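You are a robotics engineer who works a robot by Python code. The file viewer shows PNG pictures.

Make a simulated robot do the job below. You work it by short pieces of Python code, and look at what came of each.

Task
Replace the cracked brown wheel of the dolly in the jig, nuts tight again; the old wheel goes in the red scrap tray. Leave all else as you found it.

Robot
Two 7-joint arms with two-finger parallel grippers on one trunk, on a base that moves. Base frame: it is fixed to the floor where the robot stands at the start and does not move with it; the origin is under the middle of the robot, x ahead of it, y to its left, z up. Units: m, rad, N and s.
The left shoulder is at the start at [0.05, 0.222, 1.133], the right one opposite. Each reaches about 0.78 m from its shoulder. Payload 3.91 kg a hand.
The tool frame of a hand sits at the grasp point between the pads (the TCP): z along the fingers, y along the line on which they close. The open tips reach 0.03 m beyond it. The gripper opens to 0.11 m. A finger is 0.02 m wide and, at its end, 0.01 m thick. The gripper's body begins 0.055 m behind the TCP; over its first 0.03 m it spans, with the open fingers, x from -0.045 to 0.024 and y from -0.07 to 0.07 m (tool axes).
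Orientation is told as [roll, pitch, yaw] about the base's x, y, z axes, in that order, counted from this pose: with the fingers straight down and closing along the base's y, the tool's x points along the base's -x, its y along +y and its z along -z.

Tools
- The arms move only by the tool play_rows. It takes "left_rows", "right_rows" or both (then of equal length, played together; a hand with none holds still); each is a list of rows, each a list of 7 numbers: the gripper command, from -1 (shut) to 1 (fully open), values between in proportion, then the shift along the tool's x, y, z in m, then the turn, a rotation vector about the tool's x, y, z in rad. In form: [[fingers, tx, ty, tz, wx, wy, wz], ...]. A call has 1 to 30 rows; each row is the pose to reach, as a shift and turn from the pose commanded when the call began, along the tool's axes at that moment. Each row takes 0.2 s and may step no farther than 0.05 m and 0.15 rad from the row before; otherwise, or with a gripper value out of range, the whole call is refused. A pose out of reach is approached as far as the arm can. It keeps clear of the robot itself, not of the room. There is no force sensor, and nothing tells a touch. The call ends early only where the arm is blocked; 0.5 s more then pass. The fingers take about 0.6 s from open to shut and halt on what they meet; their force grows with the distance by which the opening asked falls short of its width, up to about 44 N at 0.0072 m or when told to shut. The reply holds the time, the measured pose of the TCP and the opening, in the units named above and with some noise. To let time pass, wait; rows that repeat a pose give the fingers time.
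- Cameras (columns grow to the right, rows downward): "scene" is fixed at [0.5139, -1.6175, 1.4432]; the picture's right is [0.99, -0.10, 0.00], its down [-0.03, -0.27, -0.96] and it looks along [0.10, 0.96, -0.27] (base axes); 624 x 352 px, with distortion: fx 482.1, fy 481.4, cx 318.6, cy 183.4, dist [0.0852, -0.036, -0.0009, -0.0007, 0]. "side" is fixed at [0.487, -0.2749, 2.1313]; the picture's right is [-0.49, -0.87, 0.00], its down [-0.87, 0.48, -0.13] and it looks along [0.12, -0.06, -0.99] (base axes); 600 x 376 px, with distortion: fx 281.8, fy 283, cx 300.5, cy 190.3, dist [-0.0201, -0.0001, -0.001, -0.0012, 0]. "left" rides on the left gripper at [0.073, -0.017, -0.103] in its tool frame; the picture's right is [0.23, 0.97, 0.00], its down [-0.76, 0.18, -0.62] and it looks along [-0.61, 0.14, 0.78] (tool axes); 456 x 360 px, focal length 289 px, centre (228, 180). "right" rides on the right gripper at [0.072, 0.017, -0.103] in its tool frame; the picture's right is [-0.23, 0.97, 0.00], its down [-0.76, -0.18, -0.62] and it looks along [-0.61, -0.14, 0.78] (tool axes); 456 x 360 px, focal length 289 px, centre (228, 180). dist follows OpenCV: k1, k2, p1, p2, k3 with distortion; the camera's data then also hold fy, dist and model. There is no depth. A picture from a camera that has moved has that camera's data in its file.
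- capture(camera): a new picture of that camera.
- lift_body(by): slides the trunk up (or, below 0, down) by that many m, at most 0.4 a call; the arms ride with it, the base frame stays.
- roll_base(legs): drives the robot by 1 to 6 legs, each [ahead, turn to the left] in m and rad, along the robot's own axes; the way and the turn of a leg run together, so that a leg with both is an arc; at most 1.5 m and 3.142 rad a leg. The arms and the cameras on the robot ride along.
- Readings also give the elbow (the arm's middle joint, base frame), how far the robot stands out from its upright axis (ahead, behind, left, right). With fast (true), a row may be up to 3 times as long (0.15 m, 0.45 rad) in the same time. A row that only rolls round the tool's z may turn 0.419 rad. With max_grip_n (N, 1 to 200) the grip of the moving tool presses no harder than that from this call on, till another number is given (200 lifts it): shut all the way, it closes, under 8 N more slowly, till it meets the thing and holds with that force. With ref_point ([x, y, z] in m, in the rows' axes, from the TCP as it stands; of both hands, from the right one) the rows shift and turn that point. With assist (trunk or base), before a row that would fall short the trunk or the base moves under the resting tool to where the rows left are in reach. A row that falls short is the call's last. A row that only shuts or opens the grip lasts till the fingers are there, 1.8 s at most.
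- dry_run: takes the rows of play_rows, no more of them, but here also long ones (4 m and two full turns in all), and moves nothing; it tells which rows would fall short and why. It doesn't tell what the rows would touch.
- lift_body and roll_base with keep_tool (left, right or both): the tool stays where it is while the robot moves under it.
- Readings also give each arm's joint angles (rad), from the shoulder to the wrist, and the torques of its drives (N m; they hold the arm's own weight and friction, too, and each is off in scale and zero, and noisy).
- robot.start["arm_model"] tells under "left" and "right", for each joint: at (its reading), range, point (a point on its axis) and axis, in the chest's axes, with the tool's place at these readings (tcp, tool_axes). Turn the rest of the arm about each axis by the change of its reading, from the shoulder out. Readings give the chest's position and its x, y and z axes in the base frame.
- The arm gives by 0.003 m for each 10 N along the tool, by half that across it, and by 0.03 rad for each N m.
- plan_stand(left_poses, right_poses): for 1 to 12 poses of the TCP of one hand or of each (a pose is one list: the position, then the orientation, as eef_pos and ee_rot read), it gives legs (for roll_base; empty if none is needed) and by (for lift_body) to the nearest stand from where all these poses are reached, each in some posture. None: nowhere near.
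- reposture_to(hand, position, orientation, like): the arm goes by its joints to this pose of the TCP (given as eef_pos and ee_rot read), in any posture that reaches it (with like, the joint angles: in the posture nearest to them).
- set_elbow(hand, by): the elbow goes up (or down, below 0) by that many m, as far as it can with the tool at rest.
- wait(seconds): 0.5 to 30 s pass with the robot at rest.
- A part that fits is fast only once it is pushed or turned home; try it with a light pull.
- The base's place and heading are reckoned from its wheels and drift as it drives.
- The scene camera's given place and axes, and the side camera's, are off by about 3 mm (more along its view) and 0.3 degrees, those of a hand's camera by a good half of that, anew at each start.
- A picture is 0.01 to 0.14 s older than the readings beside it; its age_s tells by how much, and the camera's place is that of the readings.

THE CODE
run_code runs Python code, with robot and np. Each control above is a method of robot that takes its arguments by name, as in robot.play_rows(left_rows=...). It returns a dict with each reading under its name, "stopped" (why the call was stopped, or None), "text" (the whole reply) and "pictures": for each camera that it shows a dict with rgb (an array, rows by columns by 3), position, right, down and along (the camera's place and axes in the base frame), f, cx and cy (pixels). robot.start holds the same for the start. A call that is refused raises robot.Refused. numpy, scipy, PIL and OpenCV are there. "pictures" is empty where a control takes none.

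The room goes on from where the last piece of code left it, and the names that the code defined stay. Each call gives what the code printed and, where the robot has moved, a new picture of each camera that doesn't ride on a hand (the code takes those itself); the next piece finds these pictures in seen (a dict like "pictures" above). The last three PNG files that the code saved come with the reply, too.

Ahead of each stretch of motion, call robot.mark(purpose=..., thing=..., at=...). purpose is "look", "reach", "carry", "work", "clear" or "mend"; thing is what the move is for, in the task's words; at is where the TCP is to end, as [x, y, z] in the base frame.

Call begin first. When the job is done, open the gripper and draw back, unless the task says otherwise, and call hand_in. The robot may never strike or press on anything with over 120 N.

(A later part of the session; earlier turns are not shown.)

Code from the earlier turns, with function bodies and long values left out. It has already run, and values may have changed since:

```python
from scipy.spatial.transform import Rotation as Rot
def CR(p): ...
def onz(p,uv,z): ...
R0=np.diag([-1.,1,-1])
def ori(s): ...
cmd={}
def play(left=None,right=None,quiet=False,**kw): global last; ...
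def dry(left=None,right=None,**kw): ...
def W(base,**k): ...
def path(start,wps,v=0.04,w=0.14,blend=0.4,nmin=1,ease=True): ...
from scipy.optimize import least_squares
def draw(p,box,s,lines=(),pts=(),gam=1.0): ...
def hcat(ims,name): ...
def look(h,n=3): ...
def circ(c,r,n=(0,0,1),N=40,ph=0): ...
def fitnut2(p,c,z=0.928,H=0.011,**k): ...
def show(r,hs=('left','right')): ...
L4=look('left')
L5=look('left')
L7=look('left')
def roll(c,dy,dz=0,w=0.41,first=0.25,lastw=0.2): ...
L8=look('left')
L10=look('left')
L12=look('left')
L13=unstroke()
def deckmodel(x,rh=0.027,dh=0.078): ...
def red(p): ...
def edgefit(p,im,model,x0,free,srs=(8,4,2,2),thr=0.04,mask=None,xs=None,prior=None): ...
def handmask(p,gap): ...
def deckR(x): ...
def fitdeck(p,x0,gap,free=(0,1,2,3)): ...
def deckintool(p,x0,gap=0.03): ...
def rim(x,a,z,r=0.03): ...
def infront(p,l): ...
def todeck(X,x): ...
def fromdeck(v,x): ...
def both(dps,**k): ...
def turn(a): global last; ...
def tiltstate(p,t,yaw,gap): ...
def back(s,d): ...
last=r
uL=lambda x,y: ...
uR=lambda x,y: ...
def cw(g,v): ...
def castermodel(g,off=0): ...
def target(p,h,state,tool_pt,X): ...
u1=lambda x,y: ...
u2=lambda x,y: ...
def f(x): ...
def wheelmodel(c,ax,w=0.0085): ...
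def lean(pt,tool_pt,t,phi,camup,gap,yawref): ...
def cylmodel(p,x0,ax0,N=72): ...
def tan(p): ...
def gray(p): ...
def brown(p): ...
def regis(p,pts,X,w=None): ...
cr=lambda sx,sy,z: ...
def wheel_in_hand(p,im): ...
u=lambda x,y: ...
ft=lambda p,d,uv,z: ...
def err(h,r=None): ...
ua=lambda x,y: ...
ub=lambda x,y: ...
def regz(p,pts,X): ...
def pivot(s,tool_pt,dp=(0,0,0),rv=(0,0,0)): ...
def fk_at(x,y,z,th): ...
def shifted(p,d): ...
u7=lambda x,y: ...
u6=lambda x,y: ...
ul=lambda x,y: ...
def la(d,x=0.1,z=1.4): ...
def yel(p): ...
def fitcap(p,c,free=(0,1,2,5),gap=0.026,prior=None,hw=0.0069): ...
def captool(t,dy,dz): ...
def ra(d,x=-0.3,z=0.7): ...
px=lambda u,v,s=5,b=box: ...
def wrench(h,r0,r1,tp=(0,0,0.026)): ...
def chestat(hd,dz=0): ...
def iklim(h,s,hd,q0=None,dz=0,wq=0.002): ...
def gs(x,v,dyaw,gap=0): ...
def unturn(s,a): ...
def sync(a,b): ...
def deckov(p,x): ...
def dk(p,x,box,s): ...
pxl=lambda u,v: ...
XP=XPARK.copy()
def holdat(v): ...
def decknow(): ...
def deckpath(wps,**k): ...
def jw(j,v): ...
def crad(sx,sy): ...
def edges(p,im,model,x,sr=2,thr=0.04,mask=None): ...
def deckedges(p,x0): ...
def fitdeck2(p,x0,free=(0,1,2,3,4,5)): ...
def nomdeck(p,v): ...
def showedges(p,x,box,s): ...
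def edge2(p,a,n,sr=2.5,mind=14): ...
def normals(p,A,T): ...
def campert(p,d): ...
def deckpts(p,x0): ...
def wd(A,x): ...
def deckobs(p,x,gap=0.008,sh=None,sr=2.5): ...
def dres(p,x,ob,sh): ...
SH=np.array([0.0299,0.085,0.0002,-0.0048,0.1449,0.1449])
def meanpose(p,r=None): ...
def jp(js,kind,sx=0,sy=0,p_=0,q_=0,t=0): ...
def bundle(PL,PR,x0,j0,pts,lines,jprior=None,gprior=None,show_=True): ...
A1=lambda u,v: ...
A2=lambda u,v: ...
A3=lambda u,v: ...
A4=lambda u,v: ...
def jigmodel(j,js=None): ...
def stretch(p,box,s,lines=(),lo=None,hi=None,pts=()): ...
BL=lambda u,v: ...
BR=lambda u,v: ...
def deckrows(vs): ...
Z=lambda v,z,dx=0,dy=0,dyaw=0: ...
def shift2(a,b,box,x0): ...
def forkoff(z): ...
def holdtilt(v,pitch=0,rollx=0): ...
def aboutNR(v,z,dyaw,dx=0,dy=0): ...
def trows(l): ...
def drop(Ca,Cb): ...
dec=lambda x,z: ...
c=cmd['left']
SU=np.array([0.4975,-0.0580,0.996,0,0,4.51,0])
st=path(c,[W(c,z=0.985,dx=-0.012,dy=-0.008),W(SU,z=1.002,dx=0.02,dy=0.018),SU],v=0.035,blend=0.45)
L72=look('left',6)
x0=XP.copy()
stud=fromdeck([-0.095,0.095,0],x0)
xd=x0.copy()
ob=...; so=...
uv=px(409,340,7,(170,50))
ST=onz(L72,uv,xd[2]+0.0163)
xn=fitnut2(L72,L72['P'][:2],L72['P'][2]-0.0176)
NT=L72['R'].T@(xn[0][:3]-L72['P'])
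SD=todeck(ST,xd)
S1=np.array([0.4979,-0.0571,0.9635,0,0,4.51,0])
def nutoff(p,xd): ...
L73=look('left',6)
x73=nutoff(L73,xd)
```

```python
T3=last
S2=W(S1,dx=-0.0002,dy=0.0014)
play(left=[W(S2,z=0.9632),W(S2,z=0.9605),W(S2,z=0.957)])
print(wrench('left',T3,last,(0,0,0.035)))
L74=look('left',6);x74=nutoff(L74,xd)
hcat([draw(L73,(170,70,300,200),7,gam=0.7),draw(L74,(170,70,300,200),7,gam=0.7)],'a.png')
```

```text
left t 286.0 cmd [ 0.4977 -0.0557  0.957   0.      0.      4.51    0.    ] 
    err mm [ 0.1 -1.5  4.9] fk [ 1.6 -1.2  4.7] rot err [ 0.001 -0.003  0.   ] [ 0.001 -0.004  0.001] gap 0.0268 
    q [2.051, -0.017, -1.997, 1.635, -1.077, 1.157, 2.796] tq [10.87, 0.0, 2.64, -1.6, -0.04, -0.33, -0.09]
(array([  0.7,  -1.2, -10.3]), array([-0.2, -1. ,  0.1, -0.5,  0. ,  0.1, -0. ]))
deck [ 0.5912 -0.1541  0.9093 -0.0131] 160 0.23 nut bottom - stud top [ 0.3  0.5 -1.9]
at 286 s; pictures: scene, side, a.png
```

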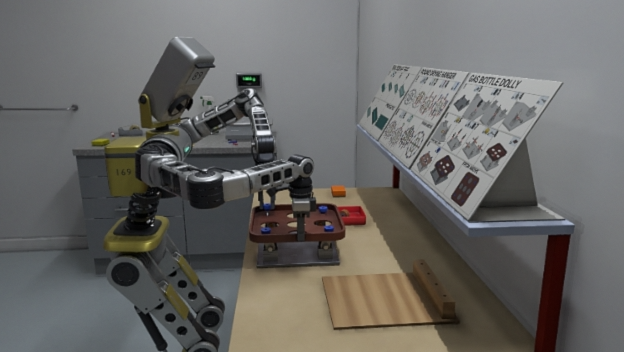

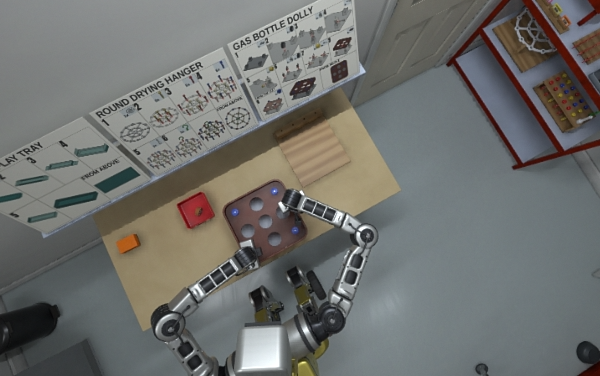

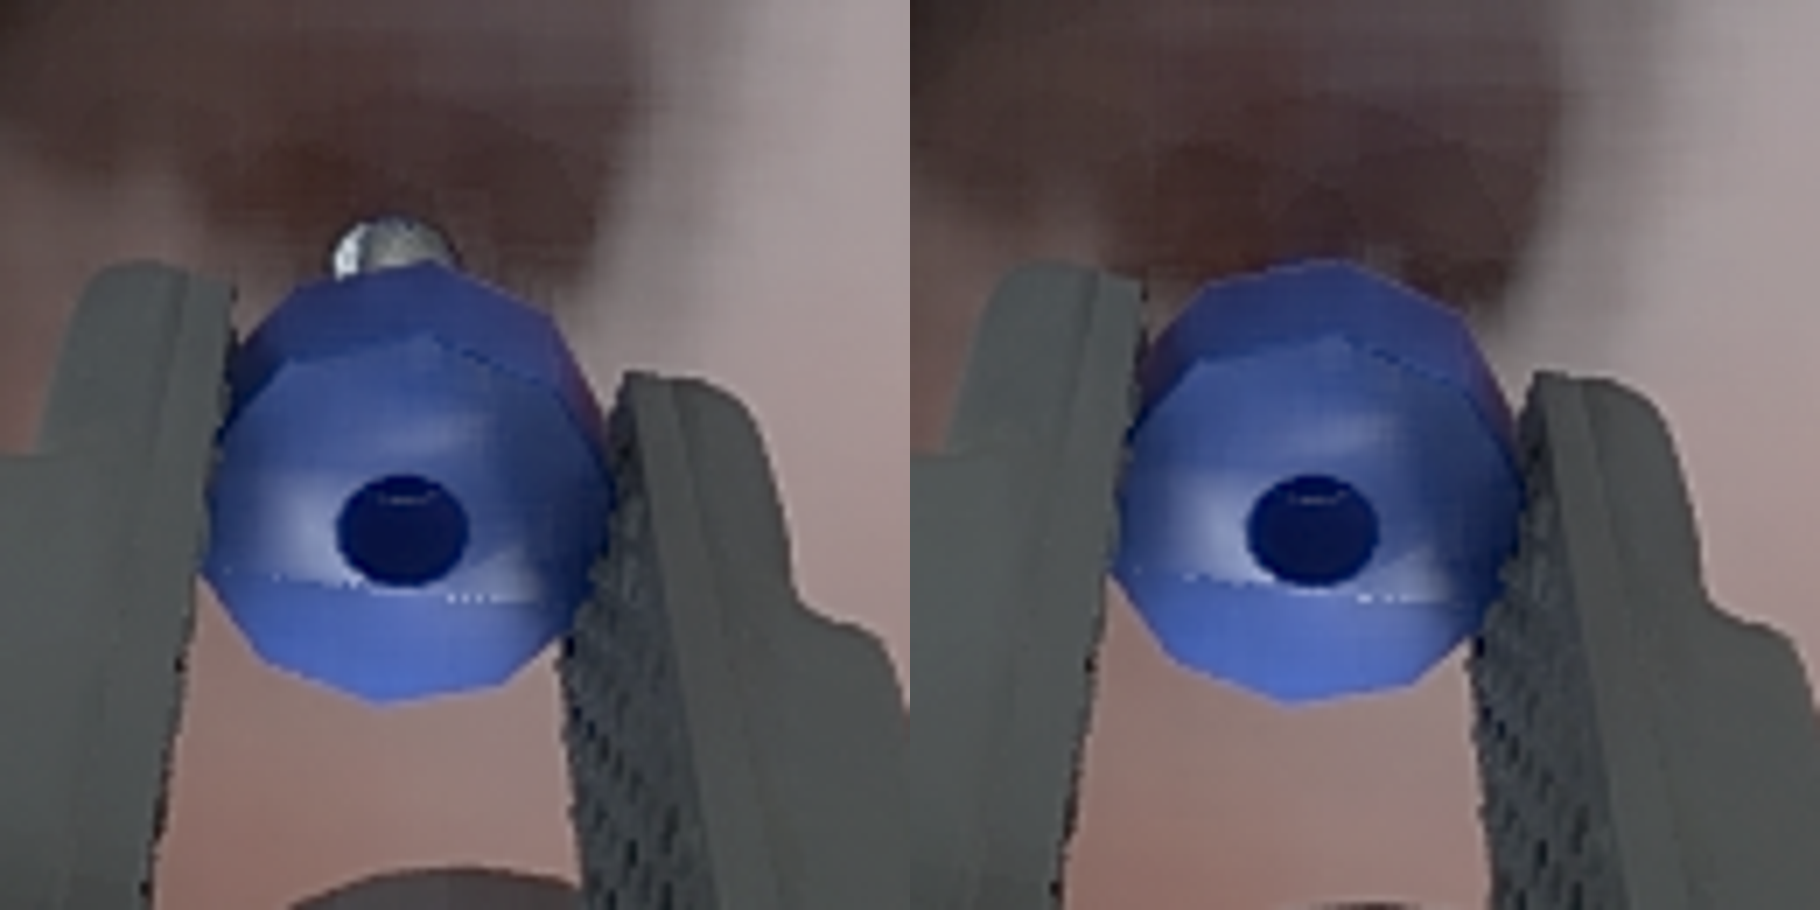

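```python
S3=W(S2,dx=-0.0001,dy=-0.0007)
robot.mark(purpose='work',thing='blue nut',at=[0.4986,-0.058,0.951])
play(left=[W(S2,z=0.9605),W(S3,z=0.9618),W(S3,z=0.9602),W(S3,z=0.958)])
print(wrench('left',T3,last,(0,0,0.035)))
L75=look('left',6);x75=nutoff(L75,xd)
for p in(L73,L74,L75):print(p['P'])
```

```text
left t 287.3 cmd [ 0.4976 -0.0564  0.958   0.      0.      4.51    0.    ] 
    err mm [ 1.9 -2.2 -0.2] fk [ 1.3 -1.   0.1] rot err [ 0.001 -0.005  0.   ] [ 0.002 -0.004  0.001] gap 0.0268 
    q [2.047, -0.021, -2.002, 1.637, -1.082, 1.15, 2.801] tq [14.26, 1.3, 4.86, -2.03, 0.17, 0.19, -0.11]
(array([-0.8,  0.9,  0.5]), array([ 0. , -1.2,  0.1, -0.2, -0. ,  0.1, -0. ]))
deck [ 0.5908 -0.154   0.908  -0.0108] 151 0.15 nut bottom - stud top [ 0.2 -0.4 -4.9]
[ 0.4972 -0.061   0.9641]
[ 0.4982 -0.0576  0.9613]
[ 0.4973 -0.0585  0.957 ]
at 287 s; pictures: scene, side
```

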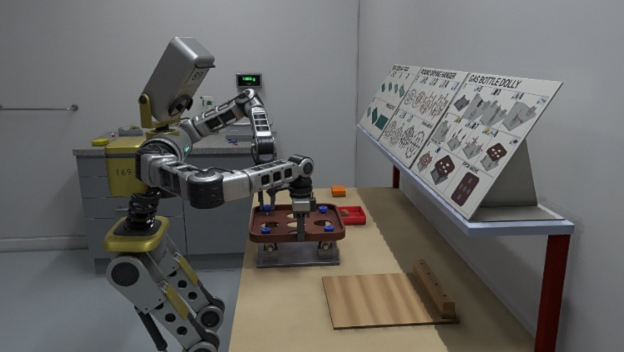

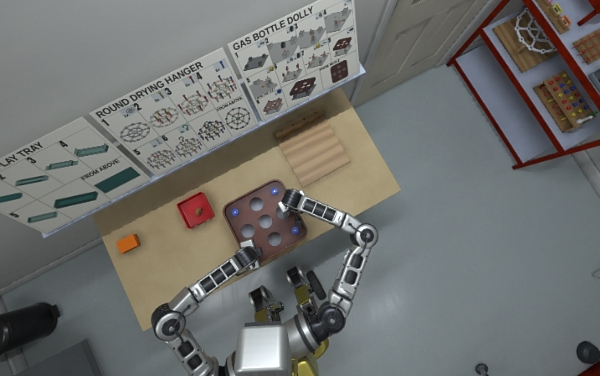

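```python
play(left=[W(S3,z=0.955),W(S3,z=0.9515),W(S3,z=0.949)])
print(wrench('left',T3,last,(0,0,0.035)))
L76=look('left',6);x76=nutoff(L76,xd)
hcat([draw(L76,(170,70,300,200),7,gam=0.6)],'a.png')
```

```text
left t 288.2 cmd [ 0.4976 -0.0564  0.949   0.      0.      4.51    0.    ] 
    err mm [ 0.9 -0.2  1.7] fk [ 1.2 -1.9  1.9] rot err [ 0.001 -0.005  0.   ] [ 0.001 -0.005 -0.002] gap 0.0268 
    q [2.035, -0.028, -2.012, 1.637, -1.094, 1.136, 2.805] tq [13.48, 1.64, 4.4, -2.11, 0.23, 0.22, -0.15]
(array([-0.8,  1.1, -0.8]), array([-0.3, -0.7,  0.1, -0.5,  0. ,  0.1, -0.1]))
deck [ 0.5909 -0.1541  0.9074 -0.012 ] 134 0.17 nut bottom - stud top [  0.2  -0.9 -13. ]
at 288 s; pictures: scene, side, a.png
```

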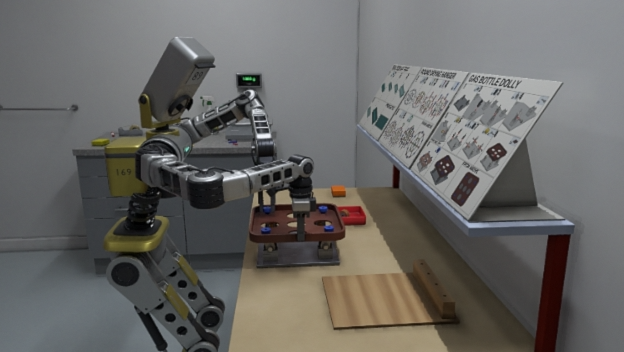

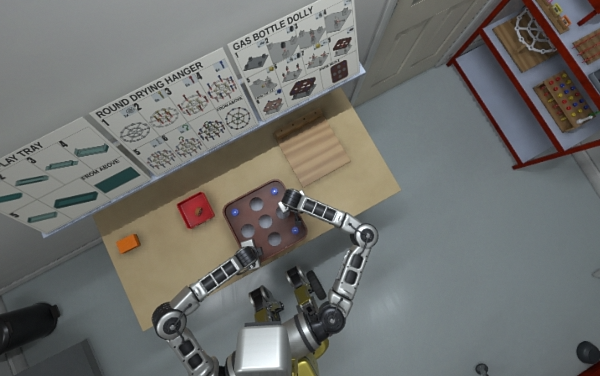

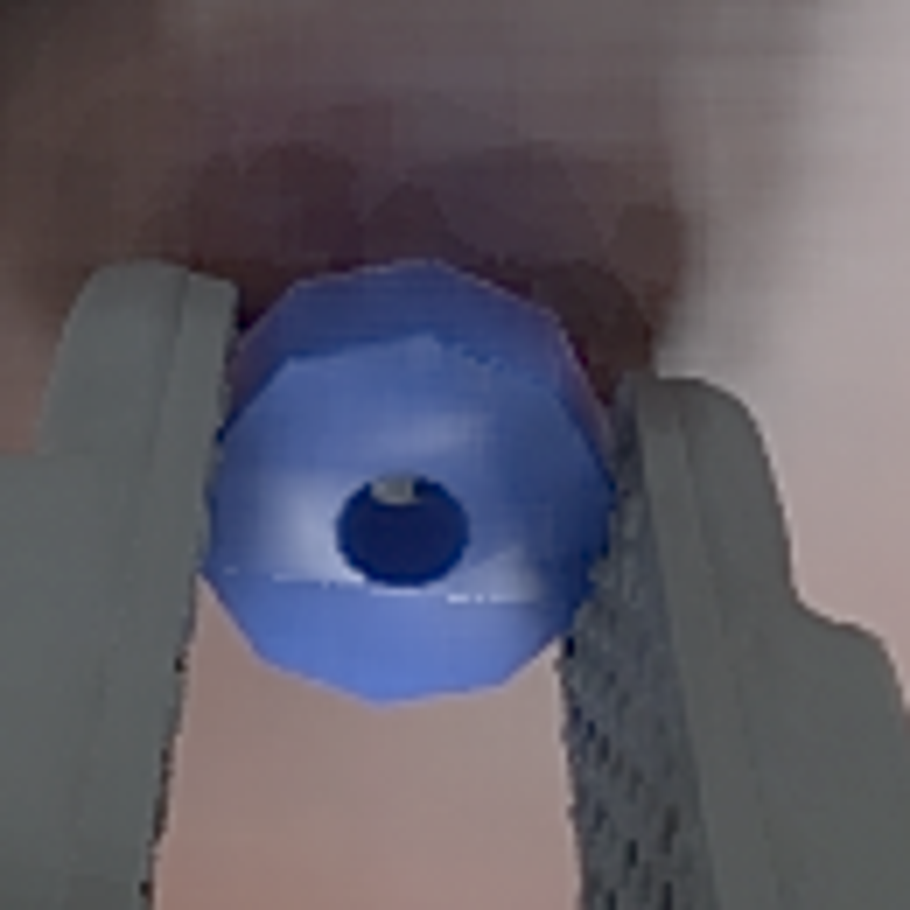

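```python
STK=9*np.pi/5
robot.mark(purpose='work',thing='blue nut',at=[0.4986,-0.058,0.9455])
c=cmd['left']
st=roll(c,-STK,dz=-0.0020)
for k in range(len(st)): st[k][2]=c[2]-0.0009*min(1,(k+1)/2)-0.0011*(c[5]-st[k][5])/STK
play(left=st)
print(wrench('left',T3,last,(0,0,0.035)))
L77=look('left',6)
hcat([draw(L77,(170,70,300,200),7,gam=0.6),draw(L77,(0,0,456,360),2,gam=0.7)],'a.png')
show(last,['right'])
```

```text
left t 291.5 cmd [ 0.4976 -0.0564  0.947   0.      0.     -1.1449  0.    ] 
    err mm [1.3 0.  1.6] fk [ 0.7 -1.7  2.5] rot err [-0.003 -0.    -0.003] [-0.003  0.001 -0.004] gap 0.0268 
    q [1.672, 0.07, -1.649, 1.635, -1.473, 1.491, -2.747] tq [14.02, 1.1, 4.48, -0.43, -0.25, 0.51, -0.17]
(array([-0. ,  2.1, -0.3]), array([-0.1, -1.9,  0.3,  1.6, -0.3,  0.1, -0.1]))
right t 291.5 cmd [ 0.5984 -0.2931  0.9398  0.      0.     -0.0025  0.    ] 
    err mm [-0.1 -2.1  1.1] fk [-0.9 -2.5  2.3] rot err [ 0.     0.004 -0.005] [ 0.     0.003 -0.005] gap 0.0076 
    q [1.48, 1.002, -1.445, 1.66, -1.613, 1.627, -2.466] tq [9.51, 0.5, 4.96, 0.71, 0.23, -0.01, -0.14]
at 292 s; pictures: scene, side, a.png
```

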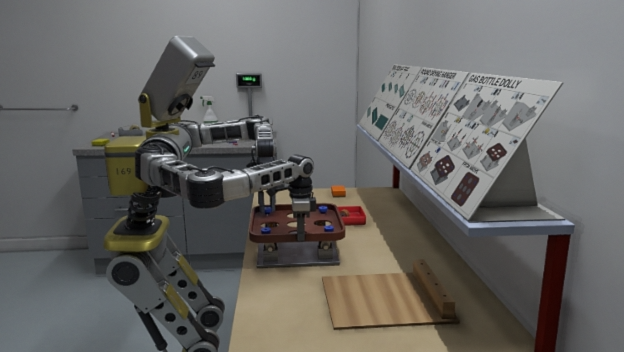

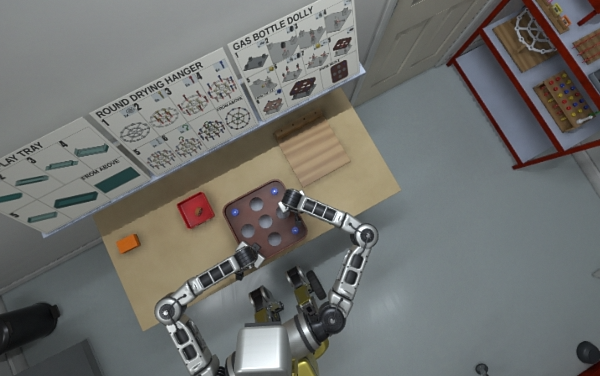

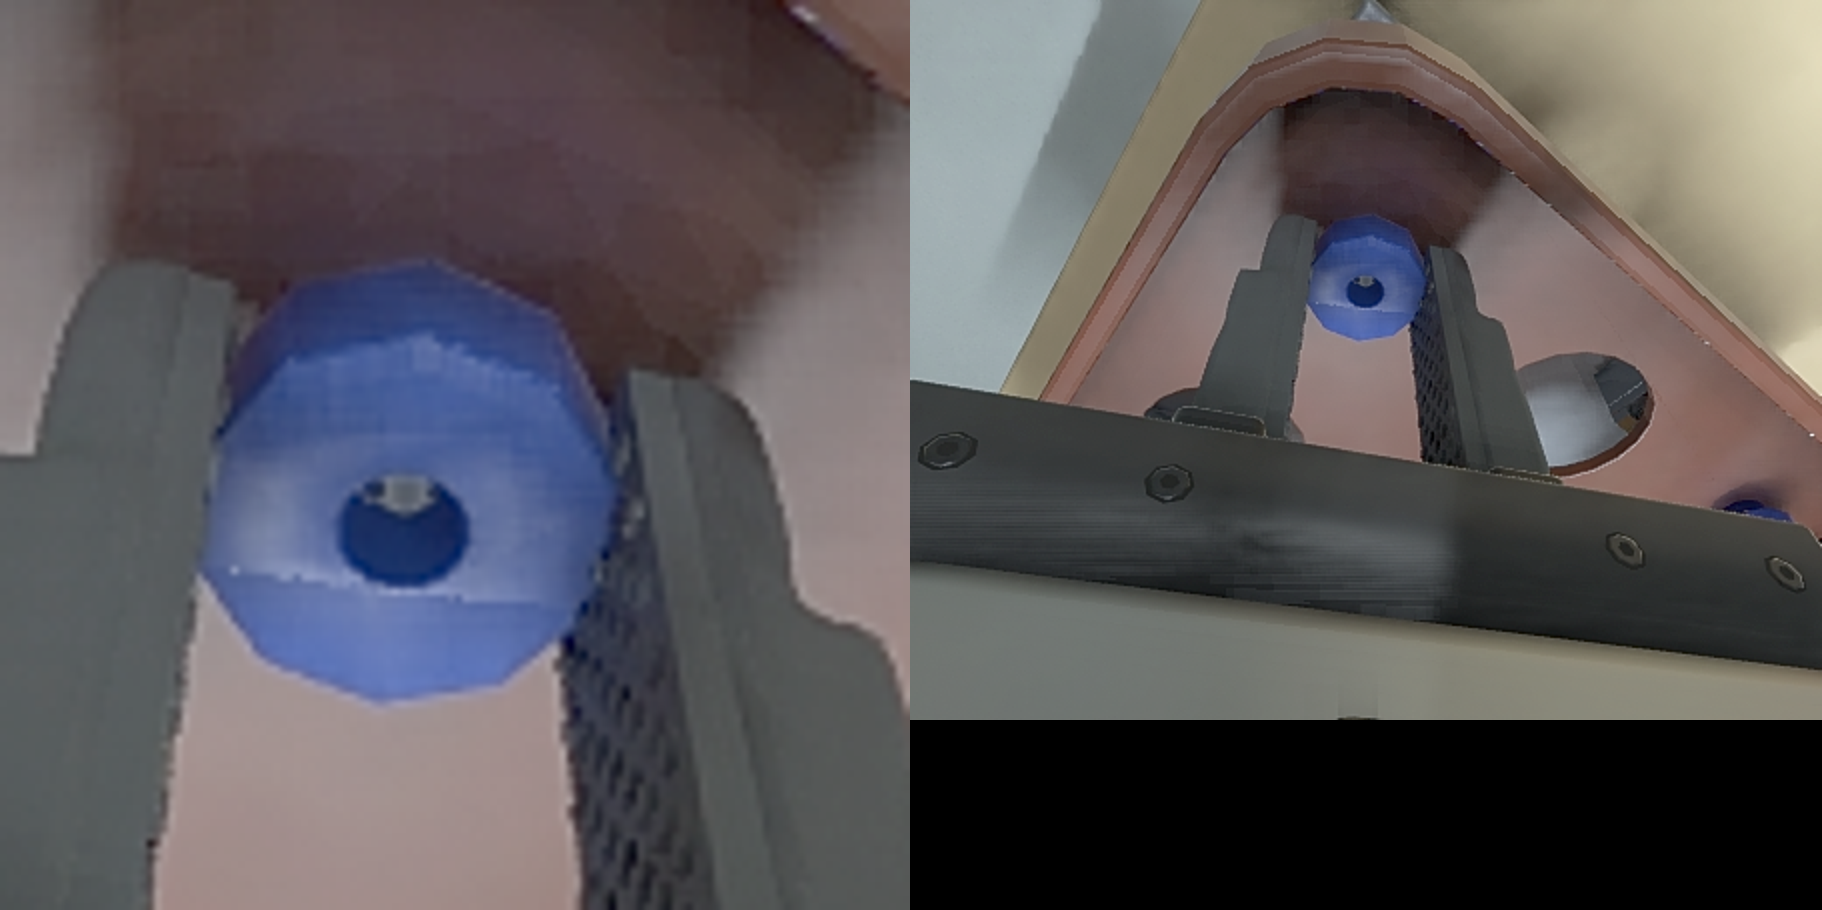

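```python
def rewind(z):
    c=cmd['left'];o=W(c,gap=0.039);back_=roll(o,4.51-c[5],dz=z-c[2])
    play(left=[o]+back_+[W(back_[-1],gap=0)],quiet=True)
    print('regrip',err('left').round(1),last['left_finger_gap'],last['left_joint angles'][6])
def stroke(a=STK,**k):
    play(left=roll(cmd['left'],-a,dz=-0.00125*a/(2*np.pi),**k))
rewind(0.9478)
L78=look('left',3)
stroke()
L79=look('left',4)
old=[(k,v) for k,v in globals().items() if isinstance(v,dict) and 'rgb' in v and v['rgb'].shape[:2]==(360,456) and np.linalg.norm((v['position']-[0.498,-0.067,1.05])[:2])<0.085 and abs(v['position'][2]-1.05)<0.01 and k[0]!='R']
print([(k,v['position'].round(3)) for k,v in old])
hcat([draw(p,(200,115,256,171),8,gam=0.6) for p in(L76,L77,L78,L79)],'a.png')
```

```text
regrip [ 1.3 -1.4  1.5] 0.0279 2.813
left t 299.3 cmd [ 0.4976 -0.0564  0.9467  0.      0.     -1.1449  0.    ] 
    err mm [ 1.  -1.8  0.7] fk [ 1.3 -0.9  1.6] rot err [ 0.002  0.002 -0.004] [ 0.004  0.001 -0.004] gap 0.0268 
    q [1.682, 0.068, -1.656, 1.635, -1.463, 1.491, -2.747] tq [15.31, -0.84, 7.17, -0.71, -0.42, -0.19, -0.2]
[('L3', array([ 0.442, -0.016,  1.046])), ('p', array([0.495, 0.016, 1.06 ])), ('L4', array([ 0.442, -0.016,  1.046])), ('L5', array([ 0.448, -0.121,  1.048])), ('L6', array([ 0.563, -0.104,  1.047])), ('L7', array([0.496, 0.008, 1.051])), ('L8', array([ 0.453, -0.008,  1.049])), ('L9', array([ 0.521, -0.136,  1.049])), ('L10', array([0.497, 0.007, 1.051])), ('L11', array([ 0.52 , -0.139,  1.051])), ('L12', array([0.497, 0.007, 1.052])), ('L13', array([0.497, 0.007, 1.053])), ('L75', array([0.495, 0.016, 1.06 ])), ('L76', array([0.495, 0.015, 1.051])), ('L77', array([0.454, 0.001, 1.051])), ('L78', array([0.496, 0.016, 1.052])), ('L79', array([0.452, 0.002, 1.05 ]))]
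at 299 s; pictures: scene, side, a.png
```

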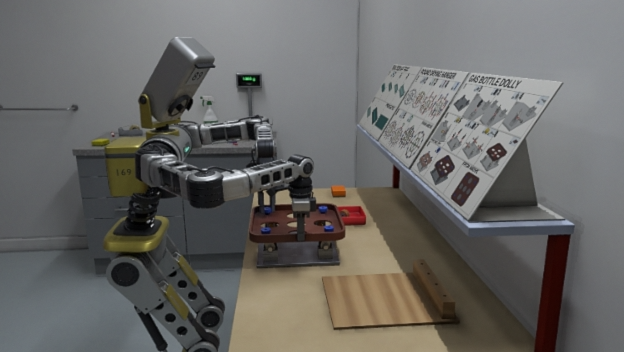

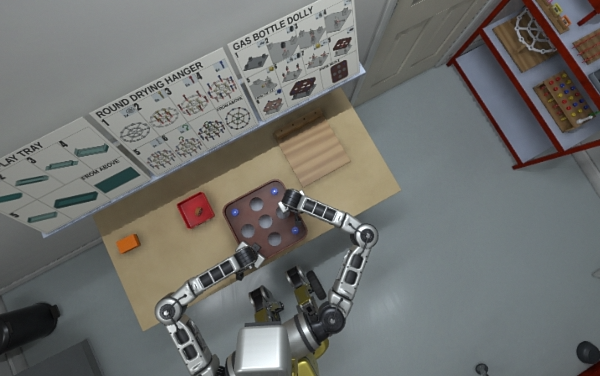

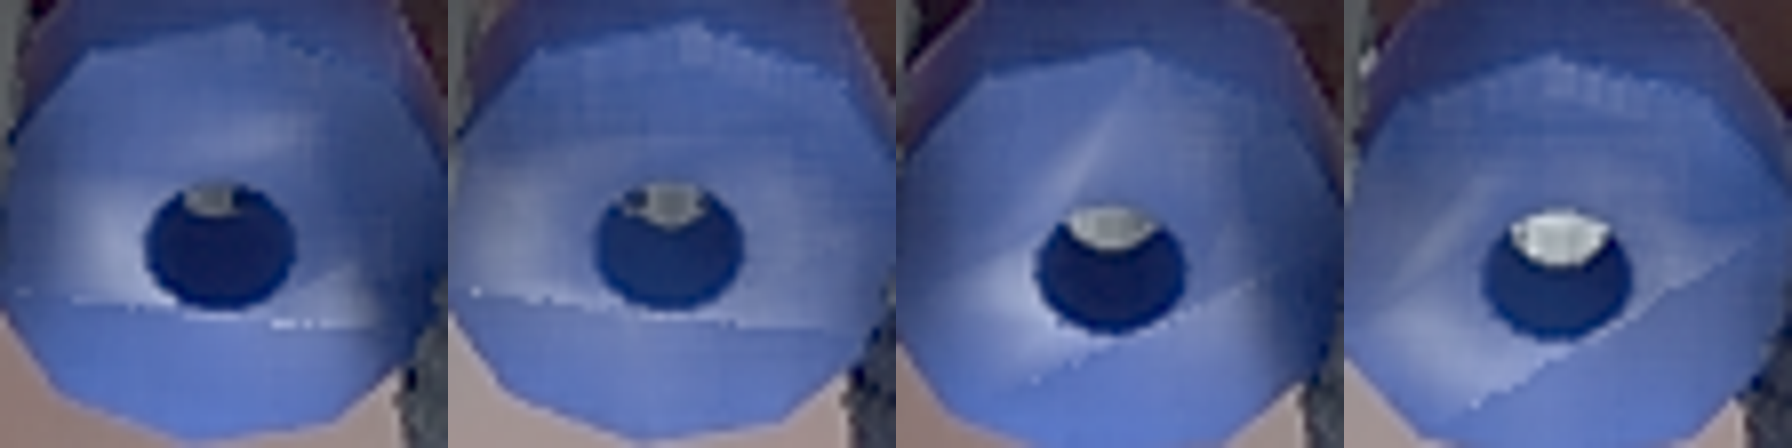

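```python
hcat([draw(p,(200,115,256,181),5,gam=0.6) for p in(L4,L5,L7,L8,L10,L12,L13)],'a.png')
hcat([draw(p,(200,115,256,181),5,gam=0.6) for p in(L76,L77,L78,L79)],'b.png')
for p in(L76,L77,L78,L79):
    xn=fitnut2(p,p['P'][:2],p['P'][2]-0.0176);print(xn,(p['R'].T@(xn[0][:3]-p['P'])*1e3).round(1))
```

```text
(array([ 0.4979, -0.0599,  0.9295,  0.1838]), np.float64(0.56), 90) [-0.8  0.4 18.8]
(array([ 0.4987, -0.059 ,  0.931 ,  0.1773]), np.float64(0.56), 90) [ 0.   0.3 17.6]
(array([ 0.4979, -0.0595,  0.9312,  0.1883]), np.float64(0.41), 86) [-1.4  0.2 17.2]
(array([ 0.4973, -0.0579,  0.9303,  0.2614]), np.float64(0.6), 89) [-1.3  0.3 16.3]
at 299 s; pictures: a.png, b.png
```

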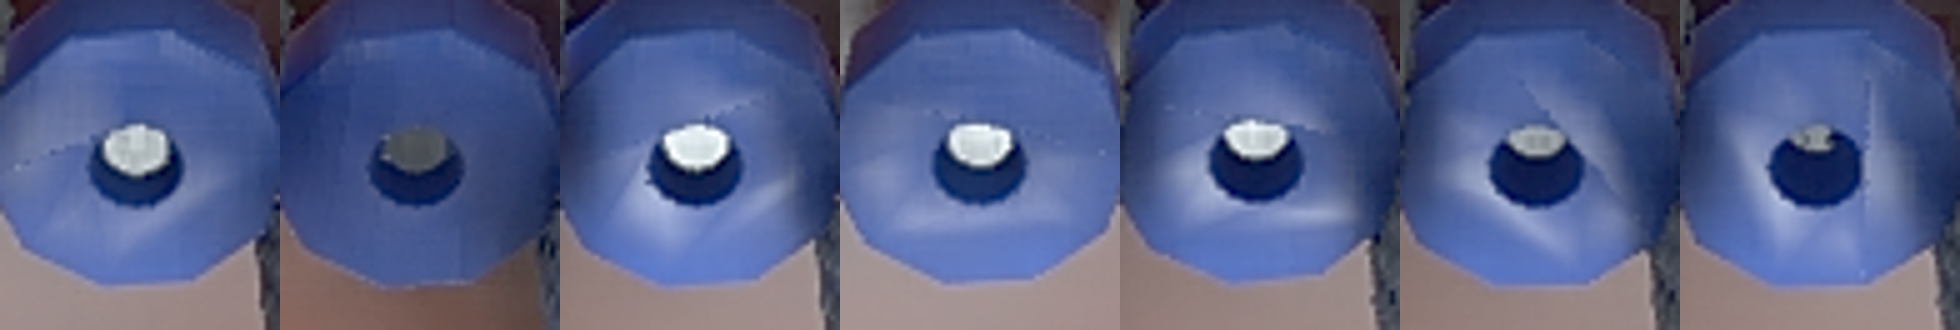

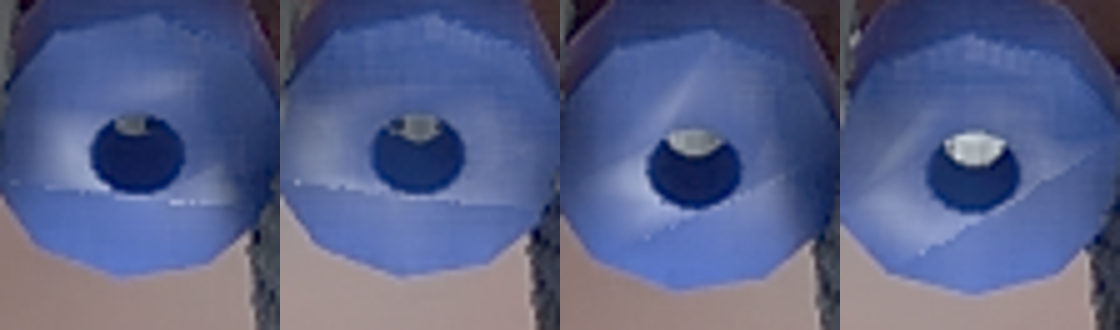

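```python
def rewind(z,dx=0,dy=0):
    c=cmd['left'];o=W(c,gap=0.039);back_=roll(o,4.51-c[5],dz=z-c[2])
    if dx or dy:
        back_[-1][0]+=dx;back_[-1][1]+=dy
    play(left=[o]+back_+[W(back_[-1],gap=0)],quiet=True)
    print('regrip',err('left').round(1),last['left_finger_gap'],last['left_joint angles'][6])
rewind(0.9465,-0.0001,-0.0009)
L80=look('left',3)
stroke()
L81=look('left',4)
for p in(L80,L81):
    xn=fitnut2(p,p['P'][:2],p['P'][2]-0.0176);print(xn,(p['R'].T@(xn[0][:3]-p['P'])*1e3).round(1))
hcat([draw(p,(205,125,251,171),8,gam=0.6) for p in(L4,L7,L10,L80,L81)],'a.png')
```

```text
regrip [ 1.5 -1.4  0.2] 0.028 2.817
left t 307.1 cmd [ 0.4975 -0.0573  0.9454  0.      0.     -1.1449  0.    ] 
    err mm [ 1.1 -2.   0.7] fk [ 0.5 -2.7  0.1] rot err [-0.    -0.007 -0.003] [ 0.001 -0.006 -0.005] gap 0.0268 
    q [1.684, 0.065, -1.656, 1.635, -1.468, 1.487, -2.745] tq [15.02, 0.36, 6.25, -1.2, -0.4, 0.12, -0.1]
(array([ 0.4977, -0.0611,  0.93  ,  0.3095]), np.float64(0.43), 89) [-0.4  0.2 16.4]
(array([ 0.4993, -0.0596,  0.9302,  0.4362]), np.float64(0.57), 92) [ 0.8  0.3 15.4]
at 307 s; pictures: scene, side, a.png
```

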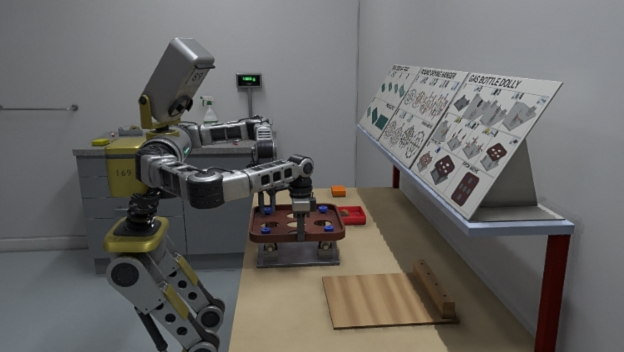

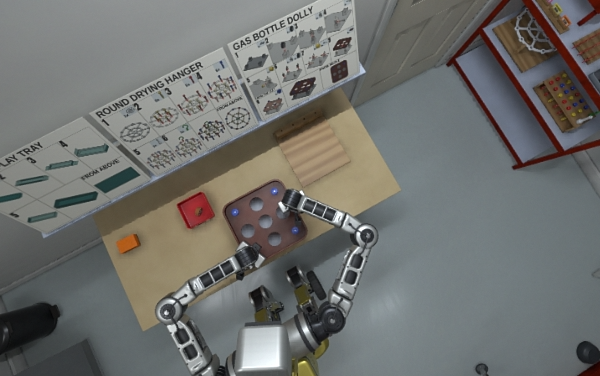

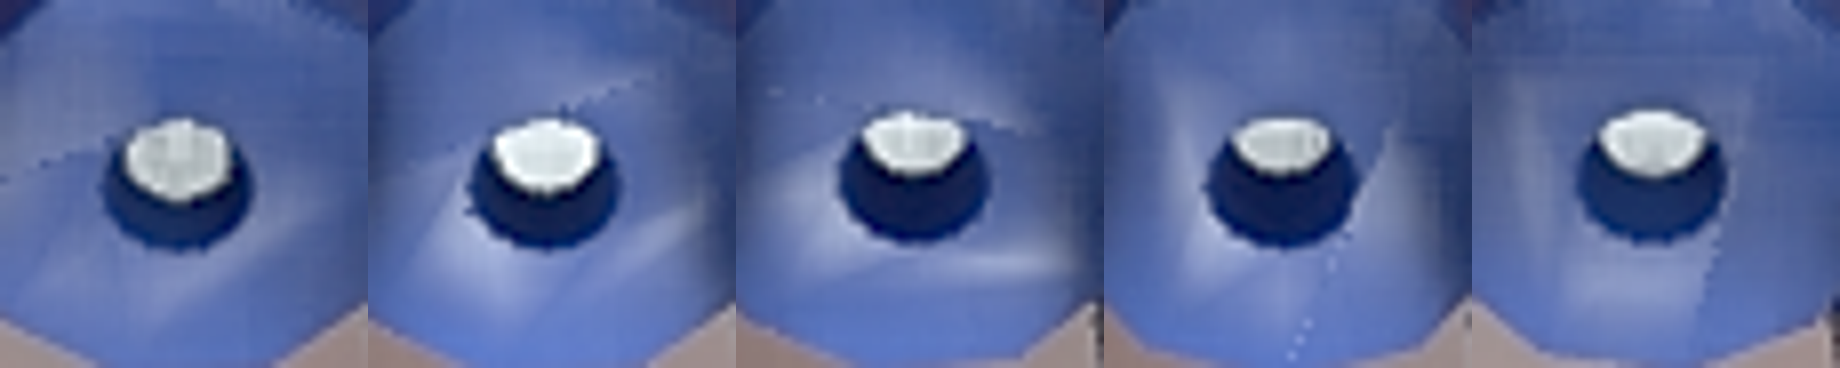

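```python
rewind(0.9453)
L82=look('left',3)
stroke()
L83=look('left',4)
for p in(L82,L83):
    xn=fitnut2(p,p['P'][:2],p['P'][2]-0.0166);print(xn,(p['R'].T@(xn[0][:3]-p['P'])*1e3).round(1))
hcat([draw(p,(195,110,261,180),7,gam=0.6) for p in(L4,L5,L82,L83)],'a.png')
```

```text
regrip [ 1.  -2.   0.2] 0.0282 2.831
left t 314.9 cmd [ 0.4975 -0.0573  0.9442  0.      0.     -1.1449  0.    ] 
    err mm [ 1.4 -1.  -0.2] fk [ 1.7 -1.1 -1.3] rot err [-0.006 -0.003  0.002] [-0.004 -0.001  0.001] gap 0.0278 
    q [1.663, 0.07, -1.655, 1.635, -1.484, 1.484, -2.742] tq [15.67, -0.02, 5.79, -0.45, -0.07, 0.56, -0.13]
(array([ 0.4959, -0.0595,  0.9292,  0.4713]), np.float64(0.46), 91) [ 0.   0.2 15.5]
(array([ 0.4978, -0.0579,  0.9287,  0.5572]), np.float64(0.46), 92) [ 0.8  0.1 14.5]
at 315 s; pictures: scene, side, a.png
```

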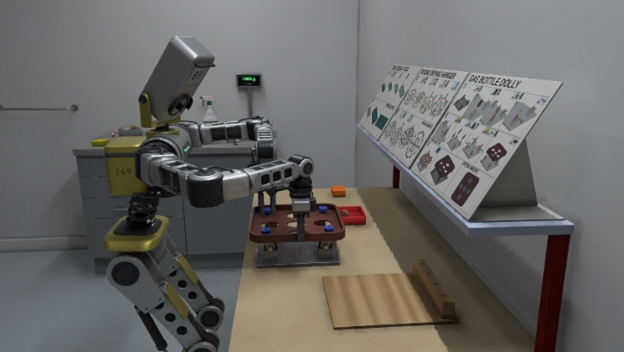

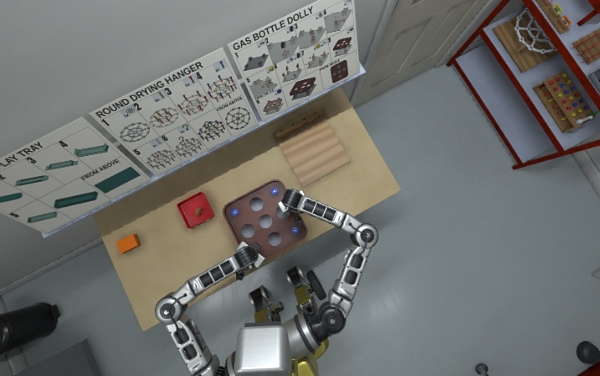

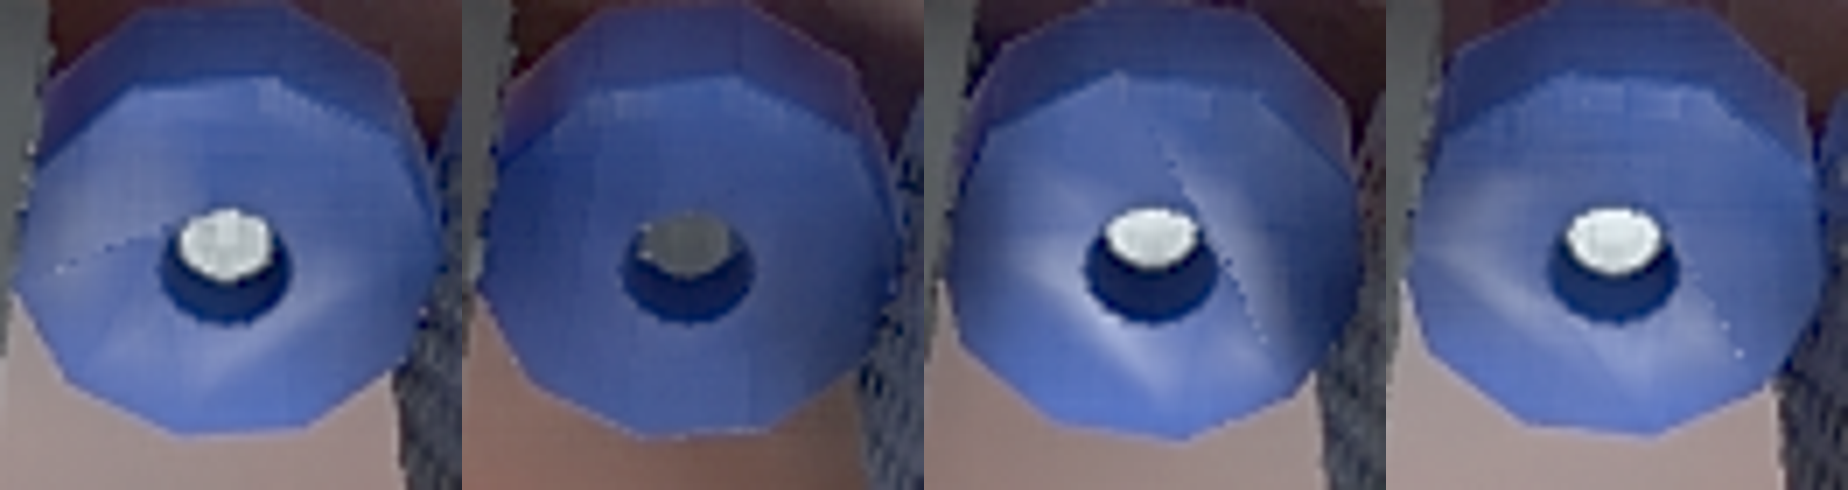

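```python
c=cmd['left'];o=W(c,gap=0.039);b_=roll(o,3.699-c[5],dz=0.0002)
play(left=[o]+b_+[W(b_[-1],gap=0)])
L84=look('left',3)
stroke(2.3)
L85=look('left',4)
def nutph(ps):
    for p in ps:
        xn=fitnut2(p,p['P'][:2],p['P'][2]-0.0156);yaw=Rot.from_matrix(p['R']@R0.T).as_euler('xyz')[2]
        print(xn,(p['R'].T@(xn[0][:3]-p['P'])*1e3).round(1),'lag',round((xn[0][3]+np.pi/10-yaw-np.pi/2+np.pi/10)%(np.pi/5)-np.pi/10,3))
nutph([L4,L84,L85])
hcat([draw(p,(195,110,261,180),7,gam=0.6) for p in(L4,L84,L85)],'a.png')
```

```text
left t 318.9 cmd [ 0.4975 -0.0573  0.9444  0.      0.      3.699   0.    ] 
    err mm [2.6 0.  0.3] fk [ 1.  -1.8 -0.6] rot err [ 0.002 -0.011 -0.001] [ 0.003 -0.008 -0.002] gap 0.0285 
    q [1.902, 0.017, -1.895, 1.639, -1.253, 1.25, 2.058] tq [14.5, 1.29, 5.8, -1.19, 0.14, -0.11, -0.14]
left t 320.7 cmd [ 0.4975 -0.0573  0.9439  0.      0.      1.399   0.    ] 
    err mm [2.4 0.1 0.4] fk [ 1.  -1.6  0.4] rot err [-0.005 -0.    -0.006] [-0.006  0.001 -0.004] gap 0.0285 
    q [1.765, 0.059, -1.747, 1.637, -1.384, 1.391, -0.216] tq [15.65, 1.84, 5.88, -1.79, -0.69, 0.48, -0.2]
(array([ 0.4968, -0.0658,  0.9281,  0.2906]), np.float64(0.33), 88) [ 0.1  0.  15.5] lag -0.008
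(array([ 0.4966, -0.0596,  0.9291,  0.5295]), np.float64(0.42), 87) [-0.3  0.1 16.3] lag -0.029
(array([ 0.4979, -0.0576,  0.9299,  0.1187]), np.float64(0.29), 94) [ 0.1 -0.1 15.4] lag -0.019
at 321 s; pictures: scene, side, a.png
```

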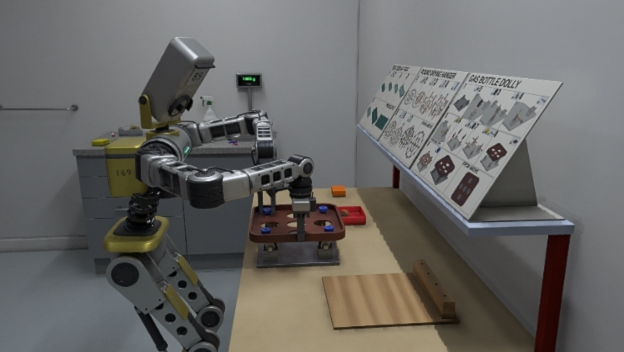

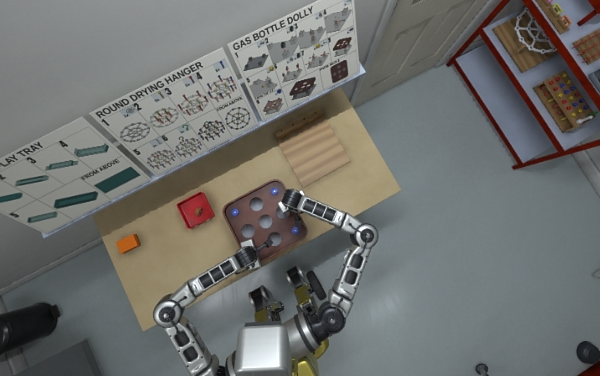

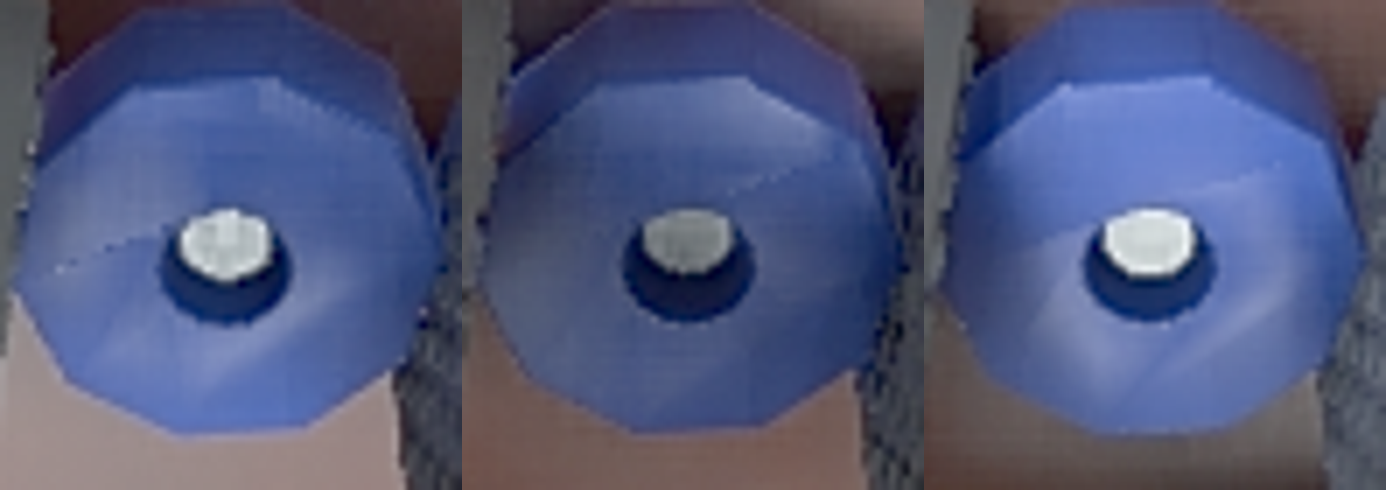

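```python
stroke(1.3,w=0.3,first=0.2,lastw=0.15)
L86=look('left',4);nutph([L86])
hcat([draw(p,(195,110,261,180),7,gam=0.6) for p in(L4,L85,L86)],'a.png')
```

```text
left t 322.3 cmd [ 0.4975 -0.0573  0.9437  0.      0.      0.099   0.    ] 
    err mm [ 1.9 -0.5  1.6] fk [ 2.4 -0.8  0.1] rot err [ 0.002 -0.009  0.005] [ 0.001 -0.009  0.003] gap 0.0269 
    q [1.707, 0.065, -1.688, 1.637, -1.45, 1.456, -1.496] tq [14.37, -1.27, 7.4, 0.13, 0.31, -0.25, -0.31]
(array([ 0.4986, -0.0591,  0.9275,  0.276 ]), np.float64(0.52), 91) [ 0.7  0.1 17.4] lag 0.174
at 322 s; pictures: scene, side, a.png
```

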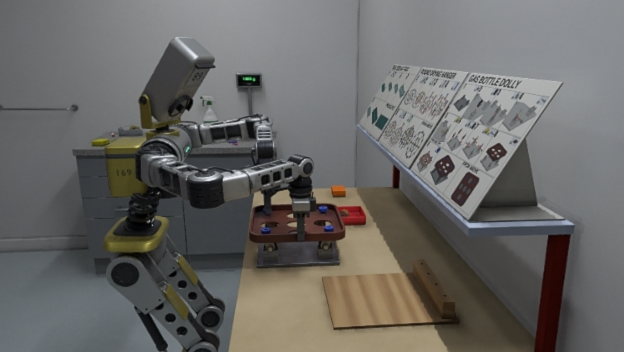

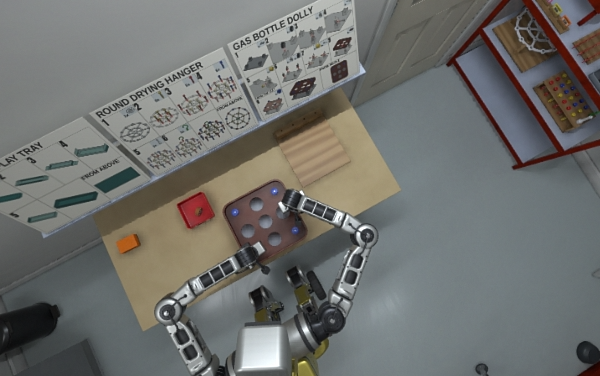

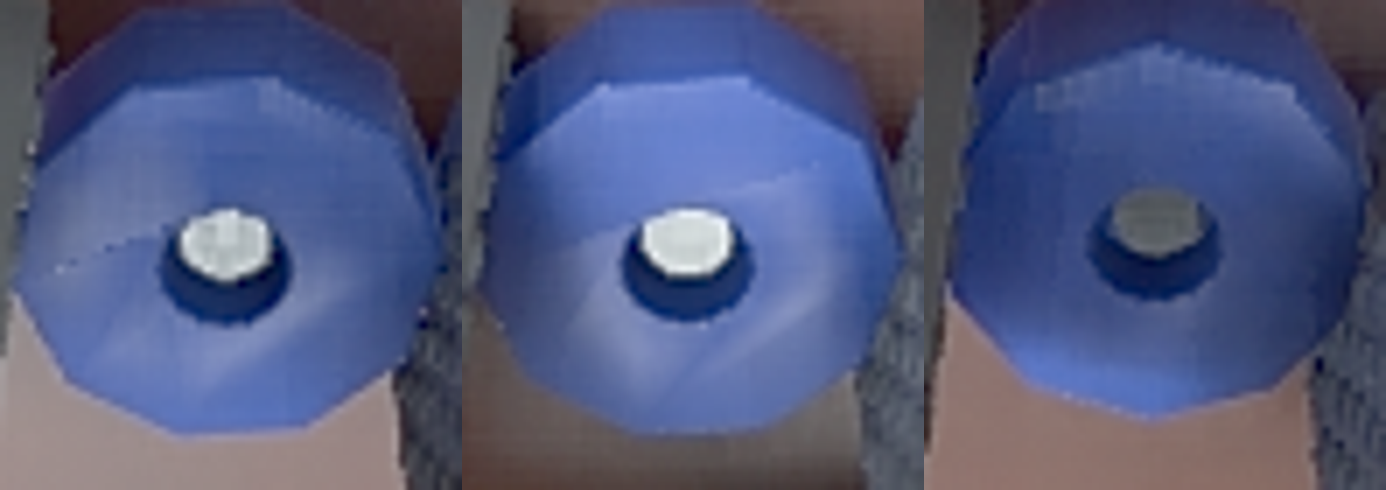

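```python
stroke(0.45,w=0.15,first=0.15,lastw=0.1)
L87=look('left',4);nutph([L87])
hcat([stretch(p,(195,110,261,180),7,hi=None) for p in(L4,L85,L86,L87)],'a.png')
show(last,['right'])
```

```text
left t 323.5 cmd [ 0.4975 -0.0573  0.9436  0.      0.     -0.351   0.    ] 
    err mm [ 1.7 -1.   1.6] fk [ 2.1 -1.   1.1] rot err [-0.002 -0.006  0.009] [-0.003 -0.006  0.01 ] gap 0.0267 
    q [1.695, 0.065, -1.681, 1.635, -1.459, 1.459, -1.939] tq [13.45, -1.86, 5.61, 0.68, 0.77, 0.29, -0.34]
(array([ 0.4988, -0.0581,  0.9273,  0.4858]), np.float64(0.65), 92) [ 1.   0.2 16.7] lag 0.199
right t 323.5 cmd [ 0.5984 -0.2931  0.9398  0.      0.     -0.0025  0.    ] 
    err mm [-0.2 -2.   1.1] fk [-1.  -1.5  1.7] rot err [ 0.     0.004 -0.005] [-0.001  0.005 -0.002] gap 0.0076 
    q [1.492, 1.002, -1.456, 1.662, -1.606, 1.627, -2.466] tq [9.56, -0.15, 5.0, 0.21, 0.11, -0.04, -0.12]
at 323 s; pictures: scene, side, a.png
```

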